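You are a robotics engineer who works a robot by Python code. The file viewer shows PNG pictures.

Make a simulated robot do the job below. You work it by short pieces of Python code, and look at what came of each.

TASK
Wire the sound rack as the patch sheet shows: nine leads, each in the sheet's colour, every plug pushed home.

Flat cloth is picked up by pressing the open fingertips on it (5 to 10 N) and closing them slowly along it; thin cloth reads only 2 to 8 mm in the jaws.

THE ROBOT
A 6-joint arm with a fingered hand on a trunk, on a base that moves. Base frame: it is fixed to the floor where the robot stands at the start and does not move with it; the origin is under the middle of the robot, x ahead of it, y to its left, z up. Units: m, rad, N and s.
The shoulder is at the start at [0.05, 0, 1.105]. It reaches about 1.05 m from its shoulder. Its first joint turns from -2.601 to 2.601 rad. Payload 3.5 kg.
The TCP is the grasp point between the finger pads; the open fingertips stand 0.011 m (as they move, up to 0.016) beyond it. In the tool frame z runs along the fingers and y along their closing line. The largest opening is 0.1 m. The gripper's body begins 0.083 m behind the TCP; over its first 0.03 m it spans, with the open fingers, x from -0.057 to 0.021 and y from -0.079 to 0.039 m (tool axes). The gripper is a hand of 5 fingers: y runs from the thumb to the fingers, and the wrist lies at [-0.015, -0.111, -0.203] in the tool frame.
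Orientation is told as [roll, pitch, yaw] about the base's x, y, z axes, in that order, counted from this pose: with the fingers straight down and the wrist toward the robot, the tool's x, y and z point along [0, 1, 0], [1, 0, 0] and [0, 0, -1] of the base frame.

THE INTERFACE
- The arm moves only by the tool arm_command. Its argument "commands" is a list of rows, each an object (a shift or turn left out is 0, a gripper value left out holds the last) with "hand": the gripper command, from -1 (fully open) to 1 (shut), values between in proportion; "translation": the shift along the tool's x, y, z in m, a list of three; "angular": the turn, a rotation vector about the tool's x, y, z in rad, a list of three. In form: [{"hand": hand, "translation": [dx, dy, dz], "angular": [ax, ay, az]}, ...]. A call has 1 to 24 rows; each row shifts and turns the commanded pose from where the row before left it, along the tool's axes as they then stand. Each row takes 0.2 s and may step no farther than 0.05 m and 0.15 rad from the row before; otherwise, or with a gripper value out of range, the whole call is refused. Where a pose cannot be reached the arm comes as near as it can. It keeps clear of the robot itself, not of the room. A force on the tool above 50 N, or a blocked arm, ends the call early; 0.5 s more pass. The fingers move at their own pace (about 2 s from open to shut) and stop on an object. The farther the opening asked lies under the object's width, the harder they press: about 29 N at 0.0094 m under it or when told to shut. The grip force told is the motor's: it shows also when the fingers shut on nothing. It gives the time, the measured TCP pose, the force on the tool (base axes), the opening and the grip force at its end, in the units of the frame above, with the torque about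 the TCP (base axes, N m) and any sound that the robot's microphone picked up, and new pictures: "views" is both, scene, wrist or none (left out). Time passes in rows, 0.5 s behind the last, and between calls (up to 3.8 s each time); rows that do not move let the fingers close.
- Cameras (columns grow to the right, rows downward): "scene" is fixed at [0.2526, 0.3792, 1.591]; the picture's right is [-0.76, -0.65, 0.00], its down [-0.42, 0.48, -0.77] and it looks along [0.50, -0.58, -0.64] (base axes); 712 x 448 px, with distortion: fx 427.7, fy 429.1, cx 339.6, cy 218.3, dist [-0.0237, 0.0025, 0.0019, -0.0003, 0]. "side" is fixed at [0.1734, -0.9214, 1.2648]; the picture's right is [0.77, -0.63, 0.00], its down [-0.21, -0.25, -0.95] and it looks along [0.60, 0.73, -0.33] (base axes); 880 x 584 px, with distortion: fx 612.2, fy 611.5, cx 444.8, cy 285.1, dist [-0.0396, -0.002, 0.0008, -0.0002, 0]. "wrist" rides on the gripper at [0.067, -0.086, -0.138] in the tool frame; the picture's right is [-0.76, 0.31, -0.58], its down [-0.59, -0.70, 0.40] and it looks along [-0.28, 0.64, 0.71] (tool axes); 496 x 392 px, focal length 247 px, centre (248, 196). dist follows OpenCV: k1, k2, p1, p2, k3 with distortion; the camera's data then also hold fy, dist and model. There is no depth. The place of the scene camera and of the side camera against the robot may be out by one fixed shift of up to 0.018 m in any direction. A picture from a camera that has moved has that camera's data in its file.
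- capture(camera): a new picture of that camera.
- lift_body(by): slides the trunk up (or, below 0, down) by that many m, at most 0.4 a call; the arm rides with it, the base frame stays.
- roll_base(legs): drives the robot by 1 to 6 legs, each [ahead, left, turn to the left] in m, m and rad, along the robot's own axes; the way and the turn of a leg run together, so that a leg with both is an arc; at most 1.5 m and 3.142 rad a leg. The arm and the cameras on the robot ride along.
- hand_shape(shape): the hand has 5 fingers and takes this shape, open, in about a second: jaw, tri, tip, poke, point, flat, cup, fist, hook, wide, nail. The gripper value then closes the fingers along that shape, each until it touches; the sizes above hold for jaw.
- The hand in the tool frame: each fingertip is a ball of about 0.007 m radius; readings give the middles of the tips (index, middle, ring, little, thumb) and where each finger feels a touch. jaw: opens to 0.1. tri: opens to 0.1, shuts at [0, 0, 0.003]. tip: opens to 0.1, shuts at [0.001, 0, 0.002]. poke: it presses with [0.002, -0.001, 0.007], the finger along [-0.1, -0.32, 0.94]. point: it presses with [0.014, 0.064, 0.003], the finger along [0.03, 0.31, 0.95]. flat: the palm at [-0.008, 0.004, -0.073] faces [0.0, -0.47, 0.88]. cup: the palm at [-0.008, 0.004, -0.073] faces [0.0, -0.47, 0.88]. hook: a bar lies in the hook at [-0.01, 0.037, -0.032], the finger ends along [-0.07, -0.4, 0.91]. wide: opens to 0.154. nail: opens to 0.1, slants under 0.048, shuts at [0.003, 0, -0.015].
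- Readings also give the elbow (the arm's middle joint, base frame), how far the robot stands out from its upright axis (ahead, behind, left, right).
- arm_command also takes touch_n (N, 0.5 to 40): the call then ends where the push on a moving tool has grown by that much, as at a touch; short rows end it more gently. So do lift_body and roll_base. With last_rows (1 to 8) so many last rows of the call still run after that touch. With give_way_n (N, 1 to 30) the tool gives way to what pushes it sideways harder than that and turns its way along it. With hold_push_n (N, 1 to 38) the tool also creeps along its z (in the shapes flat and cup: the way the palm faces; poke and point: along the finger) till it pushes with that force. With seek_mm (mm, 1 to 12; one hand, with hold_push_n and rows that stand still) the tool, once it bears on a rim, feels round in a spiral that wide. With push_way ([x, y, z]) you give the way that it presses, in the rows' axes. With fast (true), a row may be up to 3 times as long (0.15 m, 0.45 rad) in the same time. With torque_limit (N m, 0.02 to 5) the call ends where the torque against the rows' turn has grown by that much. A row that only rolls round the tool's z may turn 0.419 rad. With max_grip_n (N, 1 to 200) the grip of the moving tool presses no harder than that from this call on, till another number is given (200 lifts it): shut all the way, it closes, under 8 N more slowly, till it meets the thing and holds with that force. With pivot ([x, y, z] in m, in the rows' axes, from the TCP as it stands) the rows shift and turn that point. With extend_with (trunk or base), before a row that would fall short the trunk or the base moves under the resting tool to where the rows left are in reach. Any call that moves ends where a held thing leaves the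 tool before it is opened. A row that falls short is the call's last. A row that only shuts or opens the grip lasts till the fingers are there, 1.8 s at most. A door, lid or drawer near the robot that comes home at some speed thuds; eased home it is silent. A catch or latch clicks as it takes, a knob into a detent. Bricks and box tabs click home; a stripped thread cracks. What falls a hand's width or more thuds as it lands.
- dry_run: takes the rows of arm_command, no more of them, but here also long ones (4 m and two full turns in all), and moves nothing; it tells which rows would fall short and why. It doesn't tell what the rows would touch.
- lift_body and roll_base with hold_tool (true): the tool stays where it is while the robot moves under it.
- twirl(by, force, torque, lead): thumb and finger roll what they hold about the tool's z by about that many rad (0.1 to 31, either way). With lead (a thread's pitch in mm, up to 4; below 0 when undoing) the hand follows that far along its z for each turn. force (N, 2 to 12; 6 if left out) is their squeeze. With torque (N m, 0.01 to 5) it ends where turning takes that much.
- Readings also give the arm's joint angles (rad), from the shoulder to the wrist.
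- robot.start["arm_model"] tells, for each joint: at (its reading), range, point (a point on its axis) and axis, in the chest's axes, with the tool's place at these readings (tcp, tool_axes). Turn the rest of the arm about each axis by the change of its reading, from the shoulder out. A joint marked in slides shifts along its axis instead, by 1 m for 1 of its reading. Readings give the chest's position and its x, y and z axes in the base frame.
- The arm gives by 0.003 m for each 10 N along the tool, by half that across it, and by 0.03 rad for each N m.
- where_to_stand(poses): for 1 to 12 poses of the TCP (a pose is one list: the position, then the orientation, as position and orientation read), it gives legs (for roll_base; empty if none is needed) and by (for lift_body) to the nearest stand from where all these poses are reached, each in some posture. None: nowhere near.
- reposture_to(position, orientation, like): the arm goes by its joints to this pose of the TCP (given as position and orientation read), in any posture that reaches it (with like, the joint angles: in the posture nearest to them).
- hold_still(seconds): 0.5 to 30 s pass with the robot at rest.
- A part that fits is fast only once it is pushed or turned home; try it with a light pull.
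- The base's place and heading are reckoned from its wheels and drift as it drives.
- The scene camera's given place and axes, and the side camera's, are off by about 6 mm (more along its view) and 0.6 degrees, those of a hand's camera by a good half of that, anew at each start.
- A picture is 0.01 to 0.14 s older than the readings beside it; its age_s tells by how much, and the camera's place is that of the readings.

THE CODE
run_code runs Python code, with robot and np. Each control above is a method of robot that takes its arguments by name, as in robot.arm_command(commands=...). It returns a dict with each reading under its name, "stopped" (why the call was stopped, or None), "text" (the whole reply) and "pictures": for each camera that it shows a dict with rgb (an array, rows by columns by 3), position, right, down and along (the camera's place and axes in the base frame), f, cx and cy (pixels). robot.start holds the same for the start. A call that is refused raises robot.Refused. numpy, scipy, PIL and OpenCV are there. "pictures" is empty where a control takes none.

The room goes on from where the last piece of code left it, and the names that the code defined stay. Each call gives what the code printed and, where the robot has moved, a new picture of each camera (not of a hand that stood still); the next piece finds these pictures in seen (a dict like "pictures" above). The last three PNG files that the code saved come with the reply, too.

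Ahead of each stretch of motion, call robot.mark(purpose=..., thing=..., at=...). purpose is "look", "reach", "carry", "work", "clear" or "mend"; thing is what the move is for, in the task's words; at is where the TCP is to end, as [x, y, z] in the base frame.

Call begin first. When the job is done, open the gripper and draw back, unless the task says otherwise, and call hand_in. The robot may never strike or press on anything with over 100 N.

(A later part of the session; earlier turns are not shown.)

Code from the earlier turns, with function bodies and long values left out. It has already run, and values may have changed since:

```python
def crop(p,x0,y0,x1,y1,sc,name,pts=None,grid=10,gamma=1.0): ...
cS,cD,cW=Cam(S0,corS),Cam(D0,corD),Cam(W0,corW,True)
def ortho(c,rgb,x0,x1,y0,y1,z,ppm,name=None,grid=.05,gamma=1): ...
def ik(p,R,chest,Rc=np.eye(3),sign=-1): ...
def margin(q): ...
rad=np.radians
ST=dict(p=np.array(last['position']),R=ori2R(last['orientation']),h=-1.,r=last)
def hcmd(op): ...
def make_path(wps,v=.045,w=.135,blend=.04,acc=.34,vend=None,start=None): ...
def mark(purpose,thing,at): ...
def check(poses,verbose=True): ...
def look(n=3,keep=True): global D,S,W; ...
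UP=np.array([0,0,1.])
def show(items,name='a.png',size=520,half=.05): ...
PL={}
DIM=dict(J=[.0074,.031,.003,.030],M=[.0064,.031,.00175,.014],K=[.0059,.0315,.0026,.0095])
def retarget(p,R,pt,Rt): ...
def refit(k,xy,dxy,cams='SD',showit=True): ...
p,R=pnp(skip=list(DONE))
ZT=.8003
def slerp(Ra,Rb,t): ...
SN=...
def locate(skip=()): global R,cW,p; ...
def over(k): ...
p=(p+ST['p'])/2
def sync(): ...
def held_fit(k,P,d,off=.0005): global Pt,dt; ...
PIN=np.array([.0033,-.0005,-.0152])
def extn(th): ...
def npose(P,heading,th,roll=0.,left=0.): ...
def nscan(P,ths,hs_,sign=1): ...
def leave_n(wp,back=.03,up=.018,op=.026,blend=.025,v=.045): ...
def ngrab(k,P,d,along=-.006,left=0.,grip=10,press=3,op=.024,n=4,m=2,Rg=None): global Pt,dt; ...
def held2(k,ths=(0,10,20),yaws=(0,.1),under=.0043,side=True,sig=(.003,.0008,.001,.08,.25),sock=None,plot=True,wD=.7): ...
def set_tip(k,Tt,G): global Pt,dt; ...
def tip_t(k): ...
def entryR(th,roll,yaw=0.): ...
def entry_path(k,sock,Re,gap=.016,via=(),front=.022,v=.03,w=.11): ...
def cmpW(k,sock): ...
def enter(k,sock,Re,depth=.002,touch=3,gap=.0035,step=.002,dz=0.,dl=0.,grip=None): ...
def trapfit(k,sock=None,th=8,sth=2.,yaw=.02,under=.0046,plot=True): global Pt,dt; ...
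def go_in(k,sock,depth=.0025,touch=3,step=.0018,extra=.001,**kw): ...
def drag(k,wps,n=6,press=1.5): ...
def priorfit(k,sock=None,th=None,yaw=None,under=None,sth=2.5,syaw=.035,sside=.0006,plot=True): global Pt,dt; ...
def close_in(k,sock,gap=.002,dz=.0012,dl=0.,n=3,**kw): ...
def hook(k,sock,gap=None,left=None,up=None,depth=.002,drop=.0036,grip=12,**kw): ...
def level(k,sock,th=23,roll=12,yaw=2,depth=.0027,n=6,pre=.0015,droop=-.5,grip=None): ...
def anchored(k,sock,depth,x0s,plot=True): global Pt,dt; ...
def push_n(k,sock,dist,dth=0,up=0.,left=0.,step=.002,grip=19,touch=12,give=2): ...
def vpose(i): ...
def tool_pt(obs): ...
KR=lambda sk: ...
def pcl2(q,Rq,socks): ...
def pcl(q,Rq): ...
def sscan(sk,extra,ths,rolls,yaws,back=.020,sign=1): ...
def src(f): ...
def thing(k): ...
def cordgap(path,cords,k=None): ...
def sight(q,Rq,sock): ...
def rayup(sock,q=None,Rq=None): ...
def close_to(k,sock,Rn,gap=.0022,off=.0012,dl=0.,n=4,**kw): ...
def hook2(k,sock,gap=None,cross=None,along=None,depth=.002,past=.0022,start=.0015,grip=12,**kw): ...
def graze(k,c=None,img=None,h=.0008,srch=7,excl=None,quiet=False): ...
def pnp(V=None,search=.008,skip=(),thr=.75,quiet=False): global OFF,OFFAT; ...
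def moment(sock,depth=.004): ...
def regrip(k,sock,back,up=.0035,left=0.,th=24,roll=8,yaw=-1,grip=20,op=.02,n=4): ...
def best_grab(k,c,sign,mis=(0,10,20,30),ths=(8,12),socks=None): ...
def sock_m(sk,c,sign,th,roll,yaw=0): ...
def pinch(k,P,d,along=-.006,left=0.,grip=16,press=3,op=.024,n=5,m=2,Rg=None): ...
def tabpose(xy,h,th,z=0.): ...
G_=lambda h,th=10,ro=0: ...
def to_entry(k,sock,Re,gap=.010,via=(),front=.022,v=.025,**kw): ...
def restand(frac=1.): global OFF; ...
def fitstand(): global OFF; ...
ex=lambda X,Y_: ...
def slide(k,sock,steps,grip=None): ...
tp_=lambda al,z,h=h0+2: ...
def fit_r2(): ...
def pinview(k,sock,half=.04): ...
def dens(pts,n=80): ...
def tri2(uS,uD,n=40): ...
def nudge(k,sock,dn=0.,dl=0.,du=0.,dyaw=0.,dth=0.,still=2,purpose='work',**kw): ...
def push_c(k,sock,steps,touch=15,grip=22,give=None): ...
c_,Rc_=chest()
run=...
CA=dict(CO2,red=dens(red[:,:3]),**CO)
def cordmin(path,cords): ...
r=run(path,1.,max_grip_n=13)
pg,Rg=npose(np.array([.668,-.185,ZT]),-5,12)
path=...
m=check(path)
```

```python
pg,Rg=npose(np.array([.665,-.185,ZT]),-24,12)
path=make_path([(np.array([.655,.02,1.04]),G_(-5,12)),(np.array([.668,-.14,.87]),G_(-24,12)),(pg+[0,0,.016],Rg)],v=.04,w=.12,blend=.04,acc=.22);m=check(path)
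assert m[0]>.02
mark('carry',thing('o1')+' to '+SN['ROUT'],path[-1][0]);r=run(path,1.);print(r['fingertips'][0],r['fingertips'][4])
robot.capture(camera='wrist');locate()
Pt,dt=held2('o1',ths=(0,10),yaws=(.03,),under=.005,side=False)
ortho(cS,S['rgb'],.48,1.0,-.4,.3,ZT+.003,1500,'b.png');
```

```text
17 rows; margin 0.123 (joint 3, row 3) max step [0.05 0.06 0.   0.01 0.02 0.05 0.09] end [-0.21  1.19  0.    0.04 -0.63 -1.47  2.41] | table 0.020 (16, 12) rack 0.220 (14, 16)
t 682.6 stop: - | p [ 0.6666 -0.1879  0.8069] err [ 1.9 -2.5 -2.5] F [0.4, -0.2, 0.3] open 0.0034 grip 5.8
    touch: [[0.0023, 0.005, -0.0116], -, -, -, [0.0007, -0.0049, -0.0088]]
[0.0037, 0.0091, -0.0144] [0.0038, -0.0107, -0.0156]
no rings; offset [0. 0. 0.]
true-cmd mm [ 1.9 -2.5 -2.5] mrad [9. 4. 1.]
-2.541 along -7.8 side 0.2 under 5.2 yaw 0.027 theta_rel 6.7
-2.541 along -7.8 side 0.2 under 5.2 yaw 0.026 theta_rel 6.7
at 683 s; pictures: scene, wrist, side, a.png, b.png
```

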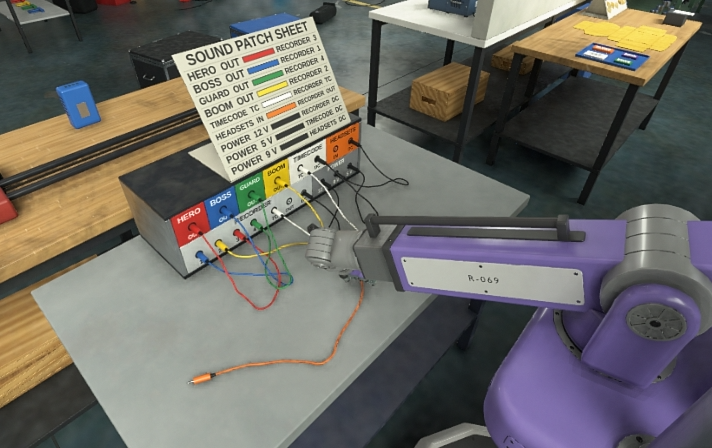

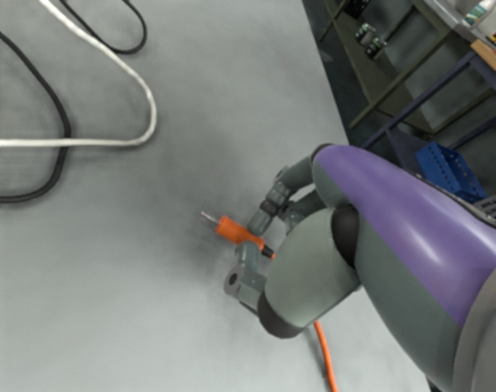

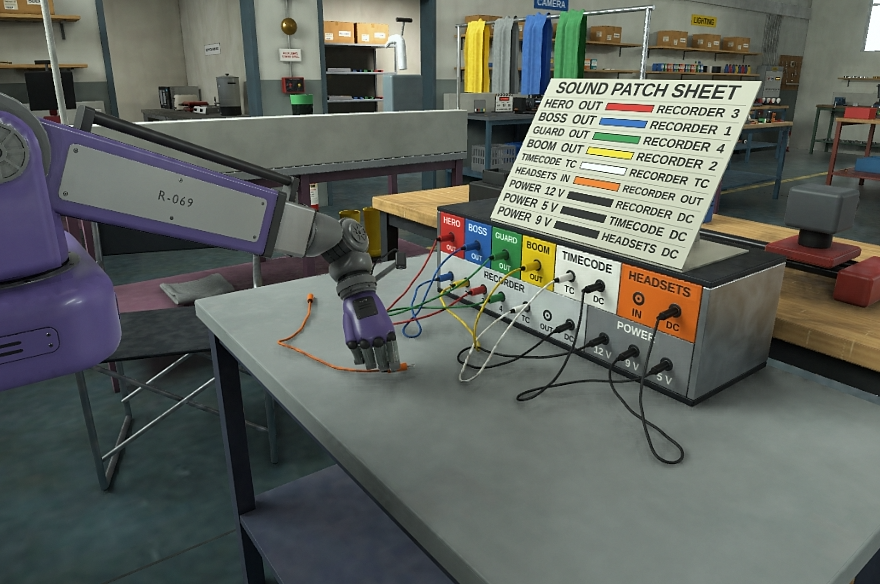

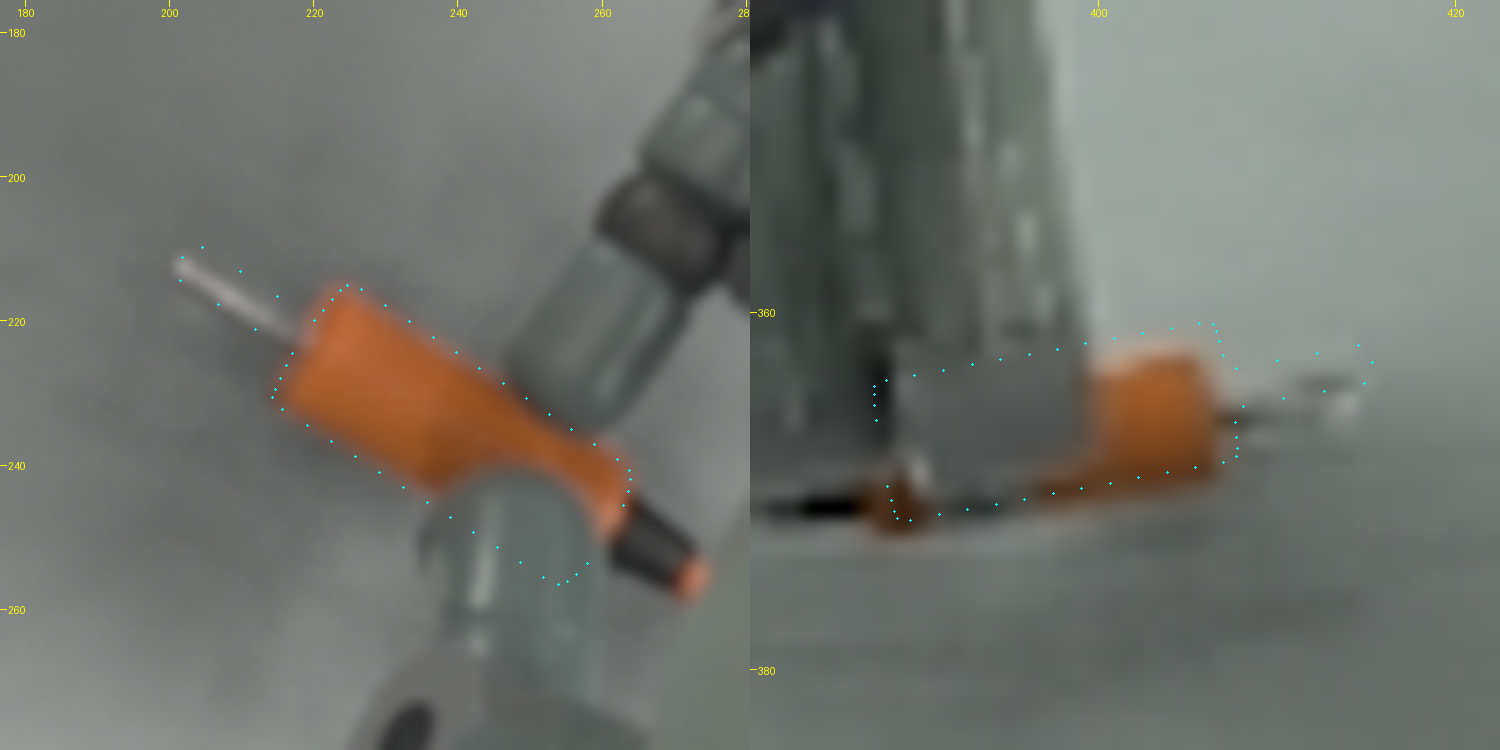

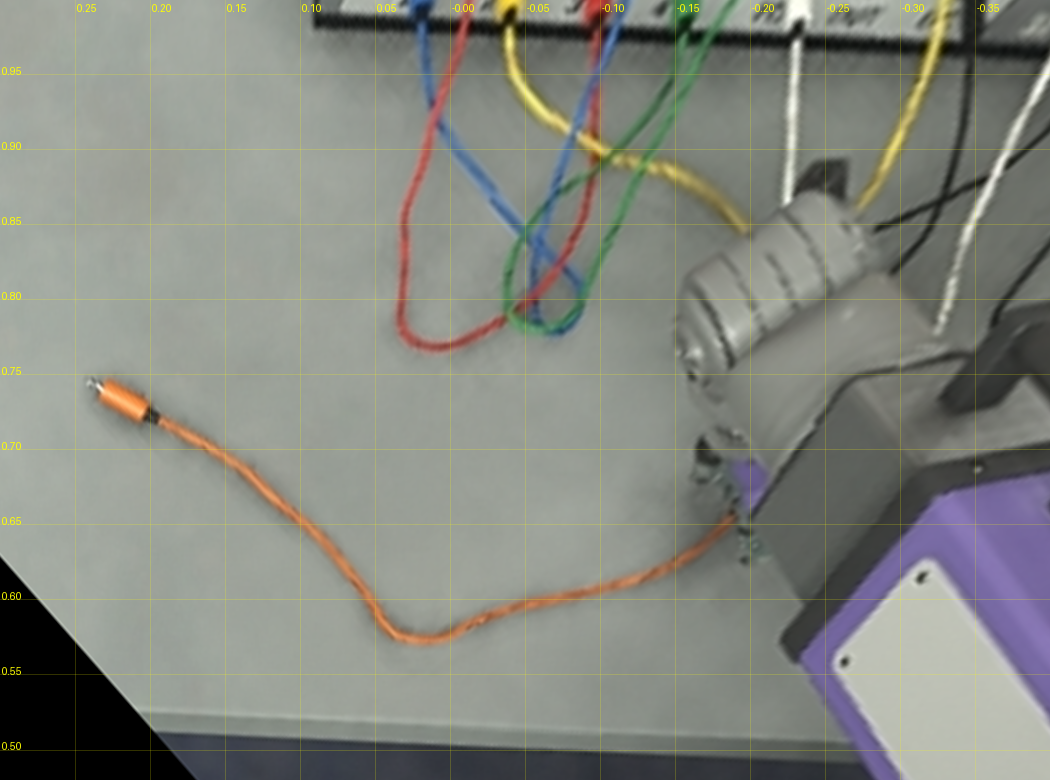

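```python
Pw=p+R@Pt;dw=R@dt;dw[2]=0;dw/=np.linalg.norm(dw);print(Pw,Pw[2]-.0064-ZT)
P=Pw.copy();P[2]=ZT+.0064;d=dw;PL['o1']=(P,d)
Rg=G_(np.degrees(np.arctan2(d[1],d[0])),12)
c=P-d*.0075;c[2]=ZT+extn(rad(12));tgt=c-Rg@PIN;p1,R1=retarget(p,R,tgt,Rg);p0=ST['p'].copy();print(p1-p0)
mark('mend',thing('o1'),tgt)
r=run([(p0+(p1-p0)*.35,slerp(ST['R'],R1,.5)),(p0+(p1-p0)*.65,R1)],1.)
r=run([(p0+(p1-p0)*.75,R1),(p1,R1)]+[(p1,R1)]*7,[hcmd(.022)]*4+[1.]*5,hold_push_n=3.5,push_way=[float(v) for v in Rg.T@[0,0,-1.]],max_grip_n=16);ST['h']=1.
print('tips',r['fingertips'][0],r['fingertips'][4])
held_fit('o1',P,d,off=0.);sync();t=np.array(r['fingertips']);print('tips along from centre',[round(float((t[i]-Pt)@dt),4) for i in(0,4)],'heights',((t[[0,4]]@R.T+p)[:,2]-ZT).round(4))
```

```text
[ 0.6748 -0.1912  0.8178] 0.011119942953495943
[ 0.0012 -0.0005 -0.0135]
t 683.4 stop: - | p [ 0.6665 -0.1858  0.798 ] err [ 1.  -0.1 -2.6] F [0.4, 0.6, -0.7] open 0.0034 grip 5.4
    touch: [[0.0031, 0.005, -0.0119], -, -, -, [0.0004, -0.0054, -0.0078]]
t 686.0 stop: - | p [ 0.6662 -0.1861  0.7932] err [ 0.3 -0.3 -2.6] F [-0.6, 1.4, 2.8] open 0.0061 grip 16.4
    mean force: [0.08, 0.37, 2.3]
    touch: [[0.006, 0.0054, -0.0147], -, -, -, [0.0035, -0.0061, -0.013]]
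tips [0.0046, 0.0101, -0.0158] [0.0026, -0.0116, -0.0157]
no rings; offset [0. 0. 0.]
true-cmd mm [ 0.3 -0.3 -2.6] mrad [ 6. -2.  6.]
in hand [ 0.0156  0.0057 -0.0104] [ 0.9766 -0.0176  0.2143] under the tips by 2.7 mm
tips along from centre [-0.012, -0.0135] heights [0.0093 0.0088]
at 686 s; pictures: scene, wrist, side, a.png
```

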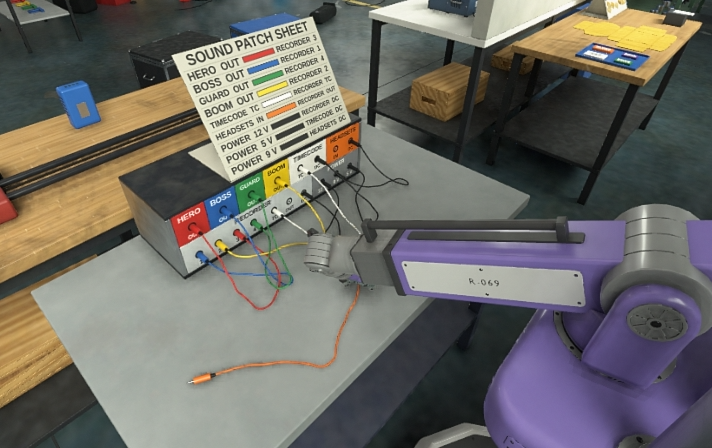

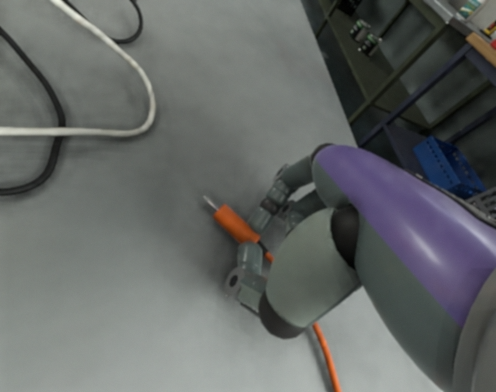

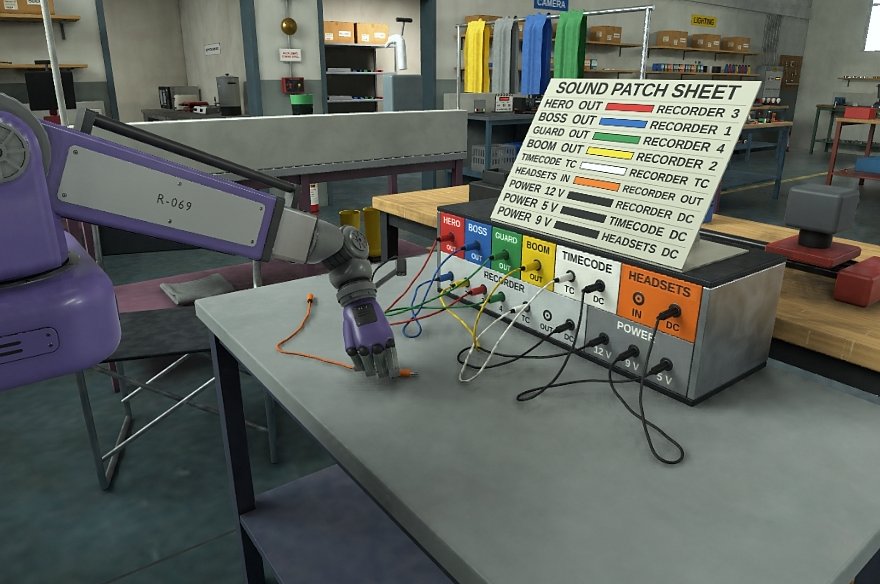

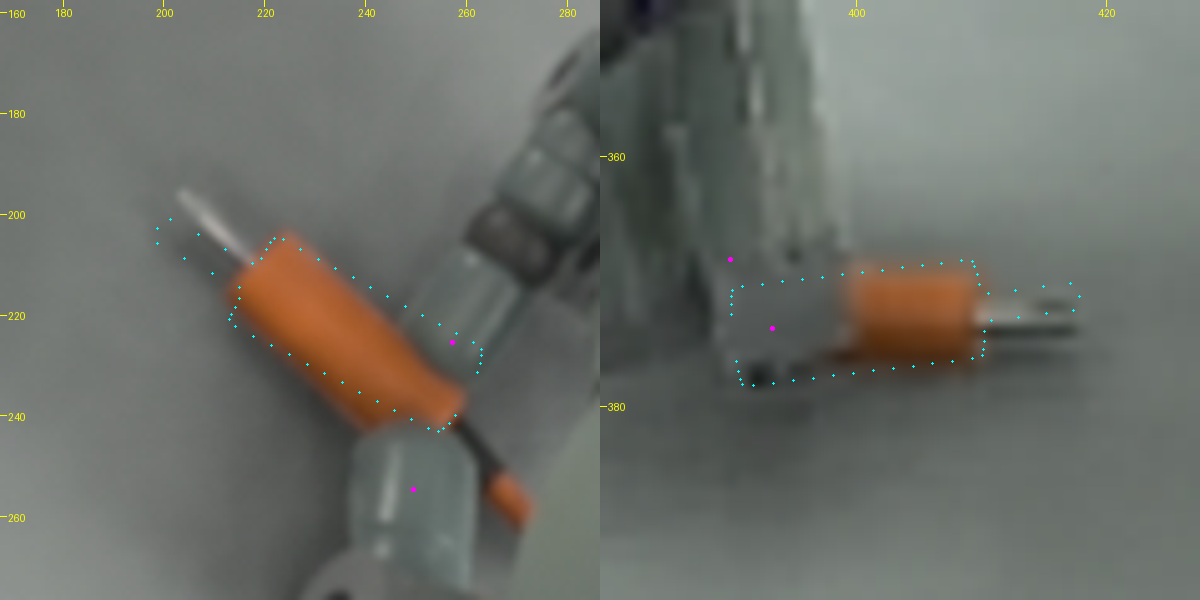

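```python
locate()
Pw=p+R@np.array([.0156,.004,-.0104]);dw=R@np.array([.95,.25,.2]);dw[2]=0;dw/=np.linalg.norm(dw)
it=refit('o1',Pw,dw,'W');P,d=PL['o1'];t=np.array(ST['r']['fingertips'])@R.T+p
side=np.cross(UP,d)
for i in(0,4): print('tip along/left',((t[i]-P)@d*1e3).round(1),((t[i]-P)@side*1e3).round(1))
print(R.T@(P-p),R.T@d,np.degrees(np.arctan2(d[1],d[0])))
show([it[0]+(t[[0,4]],),(cD,D['rgb'],P,d,DIM['M'],t[[0,4]])],size=750,half=.035)
```

```text
no rings; offset [0. 0. 0.]
true-cmd mm [0. 0. 0.] mrad [0. 0. 0.]
o1 [ 0.6773 -0.1945  0.8067] [ 0.7159 -0.6982  0.    ]
tip along/left -9.4 -10.9
tip along/left -18.4 9.0
[ 0.0162  0.0029 -0.0103] [0.9231 0.3267 0.2029] -44.28107976366021
at 686 s; pictures: a.png
```

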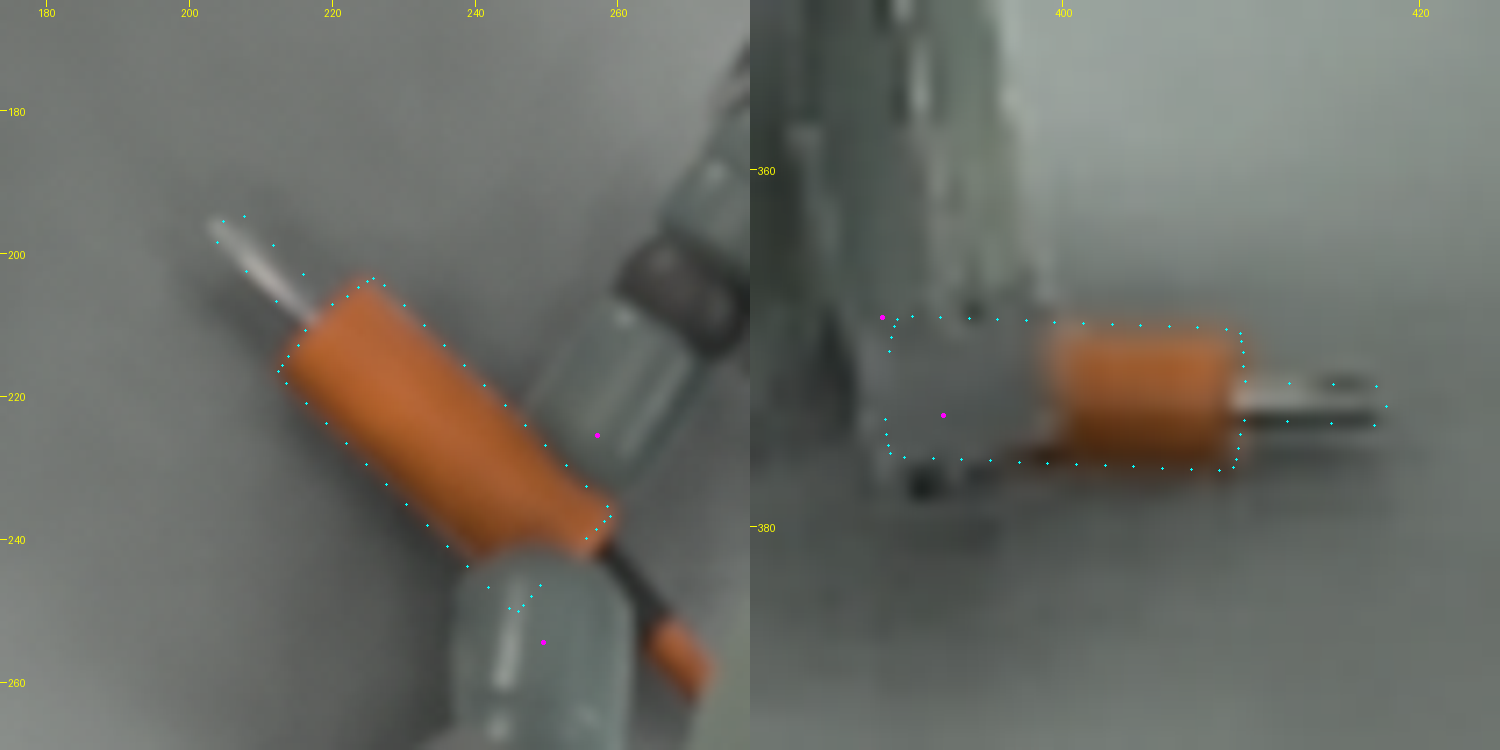

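```python
pg,Rg=npose(P-d*.006,-42,12);p1,R1=retarget(p,R,pg+[0,0,.010],Rg);p0,R0_=ST['p'].copy(),ST['R']
path=[(p0,R0_),(p0+[0,0,.002],R0_),(p0+[0,0,.008],R0_)]+make_path([(p1,R1)],start=(p0+[0,0,.008],R0_),v=.02,w=.12,acc=.5);check(path)
mark('mend',thing('o1'),pg);run(path,hcmd(.027),max_grip_n=14)
robot.capture(camera='wrist');P,d=over('o1')
```

```text
7 rows; margin 0.258 (joint 3, row 2) max step [0.01 0.01 0.   0.01 0.03 0.06 0.06] end [-0.18  1.21  0.    0.09 -0.53 -1.63  2.62] | table 0.004 (0, 12) rack 0.193 (6, 16)
t 688.9 stop: - | p [ 0.6735 -0.1925  0.8029] err [ 0.9 -1.9 -0.5] F [-0.3, -0.6, -0.3] open 0.0263 grip 0.0
no rings; offset [0. 0. 0.]
true-cmd mm [ 0.9 -1.9 -0.5] mrad [-4.  8. -2.]
planned plug from pinch along/left/up mm [  4.    0.6 -11.7] turn -0.0
seen plug from pinch along/left/up mm [  3.2  -5.3 -11.7] turn -0.444
at 689 s; pictures: scene, wrist, side, a.png
```

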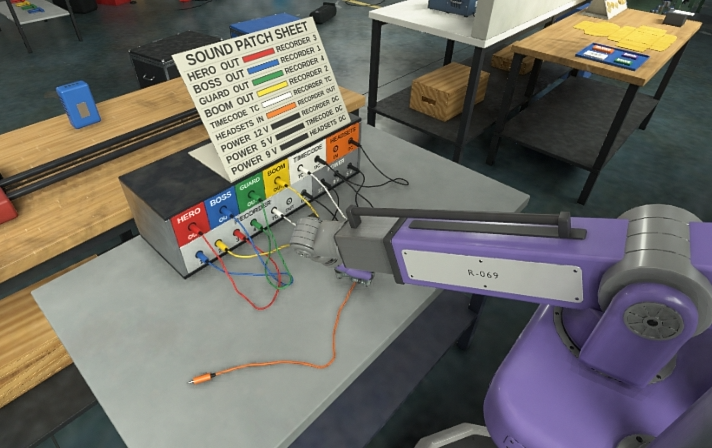

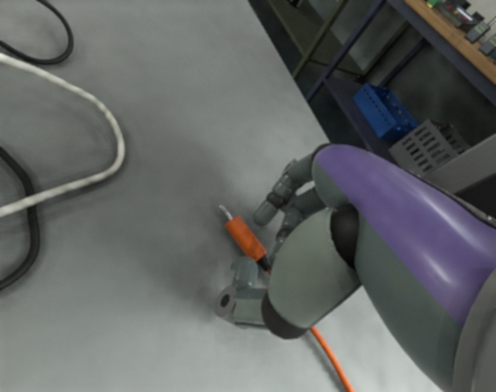

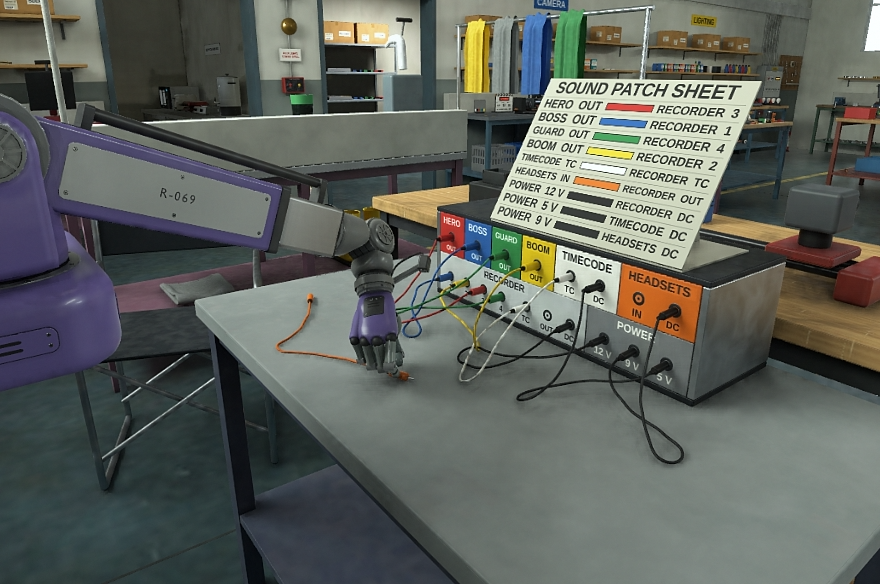

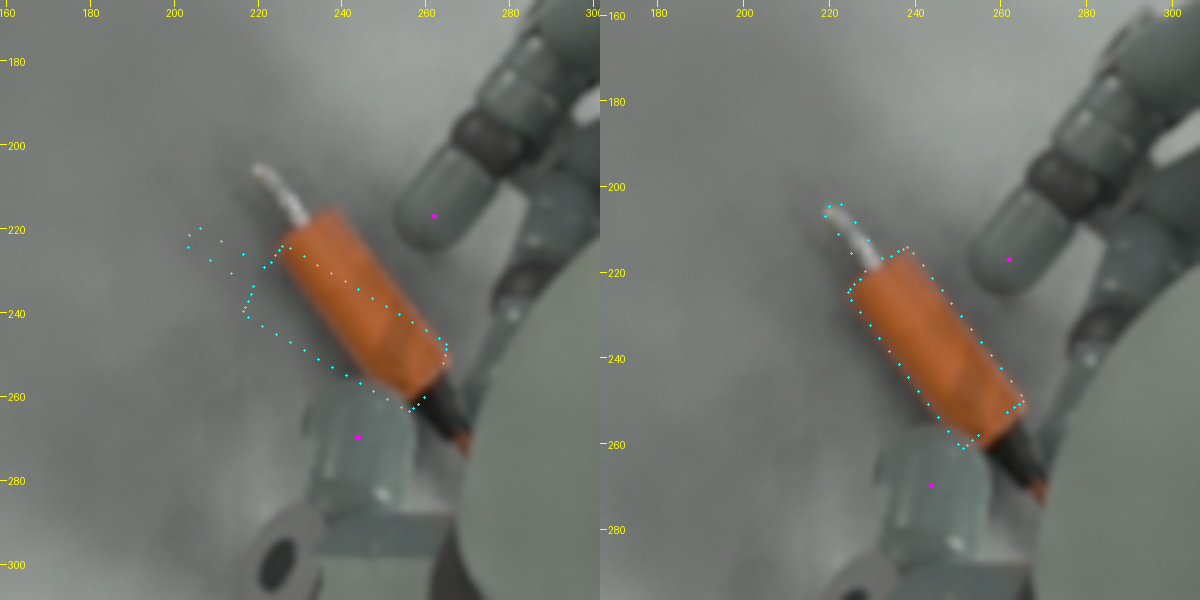

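```python
PL['o1']=(P,d);print(np.degrees(np.arctan2(d[1],d[0])))
pg,Rg=npose(P-d*.006,-57,12);print(margin(ik(pg,Rg,c_,Rc_,-1)))
p1,R1=retarget(p,R,pg,Rg);p0,R0_=ST['p'].copy(),ST['R'];e=p1-p0
path=[(p0+e*[.5,.5,.0],slerp(R0_,R1,.45)),(p0+e*[.9,.9,.4],slerp(R0_,R1,.88)),(p1,R1)]+[(p1,R1)]*7;check(path)
mark('mend',thing('o1'),pg)
r=run(path,[hcmd(.027)]*5+[1.]*5,hold_push_n=3.5,push_way=[float(v) for v in Rg.T@[0,0,-1.]],max_grip_n=16);ST['h']=1.
print('tips',r['fingertips'][0],r['fingertips'][4])
held_fit('o1',P,d,off=0.);sync();t=np.array(r['fingertips']);print('tips along from centre',[round(float((t[i]-Pt)@dt),4) for i in(0,4)],'heights',((t[[0,4]]@R.T+p)[:,2]-ZT).round(4))
```

```text
-70.64665627298537
(np.float64(0.18733707358767937), 6)
10 rows; margin 0.184 (joint 6, row 2) max step [0.01 0.01 0.   0.01 0.05 0.04 0.09] end [-0.15  1.21  0.    0.11 -0.42 -1.73  2.82] | table 0.005 (2, 12) rack 0.188 (2, 16)
t 691.5 stop: - | p [ 0.6694 -0.1909  0.7912] err [ 0.1  0.  -2.6] F [0.2, -0.8, 2.2] open 0.007 grip 15.9
    mean force: [0.4, -0.27, 4.39]
    touch: [[0.007, 0.0048, -0.0154], -, -, -, [0.0042, -0.0084, -0.0124]]
tips [0.0079, 0.0089, -0.0163] [0.003, -0.0116, -0.0148]
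no rings; offset [0. 0. 0.]
true-cmd mm [ 0.1  0.  -2.6] mrad [-0.  2. -5.]
in hand [ 0.0107 -0.0018 -0.0135] [ 0.9776 -0.0096  0.2105] under the tips by 0.9 mm
tips along from centre [-0.0034, -0.0077] heights [0.0084 0.0061]
at 692 s; pictures: scene, wrist, side, a.png
```

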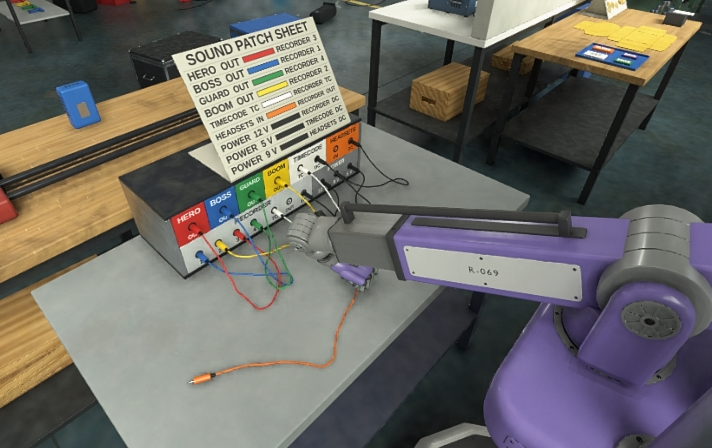

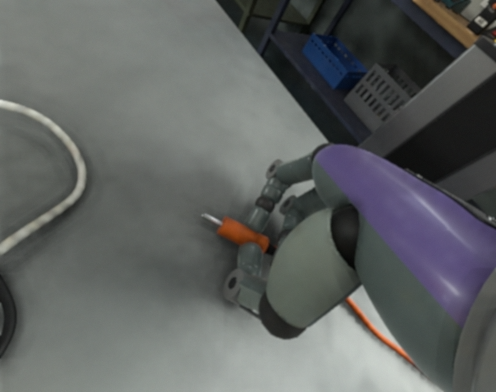

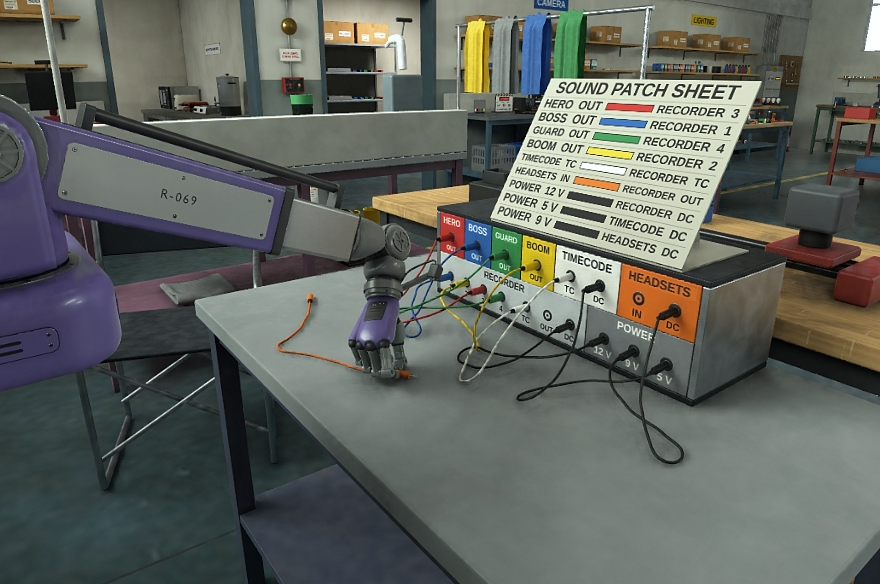

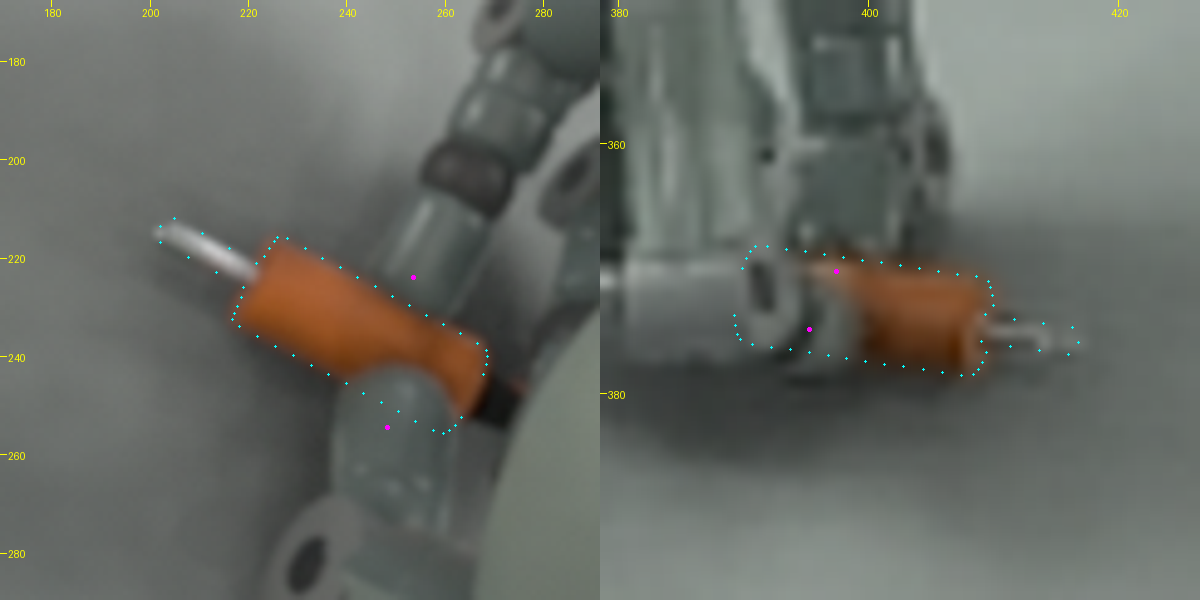

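```python
p0=ST['p'].copy();R0_=ST['R']
path=make_path([(p0+[0,-.003,.025],R0_),(np.array([.695,-.325,.885]),G_(-45,14)),(np.array([.79,-.275,.925]),G_(-24,18,-2))],v=.03,w=.10,blend=.04,acc=.25);m=check(path);cordmin(path,CA)
assert m[0]>.03
mark('carry',thing('o1')+' to '+SN['ROUT'],path[-1][0]);r=run(path,1.,max_grip_n=12);print(r['fingertips'][0],r['fingertips'][4])
robot.capture(camera='wrist');locate()
Pt,dt=held2('o1',ths=(5,12,18),yaws=(-.03,),under=.0025)
ortho(cS,S['rgb'],.48,1.0,-.4,.3,ZT+.003,1500,'b.png');
```

```text
13 rows; margin 0.186 (joint 6, row 0) max step [0.04 0.02 0.   0.01 0.04 0.03 0.08] end [-0.05  1.42  0.    0.11 -0.74 -1.51  2.21] | table 0.009 (0, 12) rack 0.133 (12, 16)
{'yel': 53, 'wh1': 61, 'wh2': 71, 'rdc': 92, 'red': 175, 'tdc': 118, 'p5': 133}
t 694.6 stop: - | p [ 0.7903 -0.2771  0.9259] err [ 0.3 -2.1  0.9] F [1.6, -0.3, 0.0] open 0.0039 grip 5.2
    touch: [[0.0028, 0.0059, -0.0107], -, -, -, [0.0013, -0.005, -0.0078]]
[0.0046, 0.0089, -0.0141] [0.0045, -0.011, -0.0156]
pnp ['HIN'] offset [-0.5  0.1 -0.6] [ 0.1 -0.3  0.2] rms px 0.01 bad []
true-cmd mm [-0.2 -2.   0.3] mrad [ 3.  8. -1.]
-4.147 along -5.4 side 1.1 under 6.7 yaw 0.028 theta_rel 13.3
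-4.147 along -5.4 side 1.1 under 6.7 yaw 0.029 theta_rel 13.5
-4.147 along -5.4 side 1.1 under 6.7 yaw 0.030 theta_rel 13.2
at 695 s; pictures: scene, wrist, side, a.png, b.png
```

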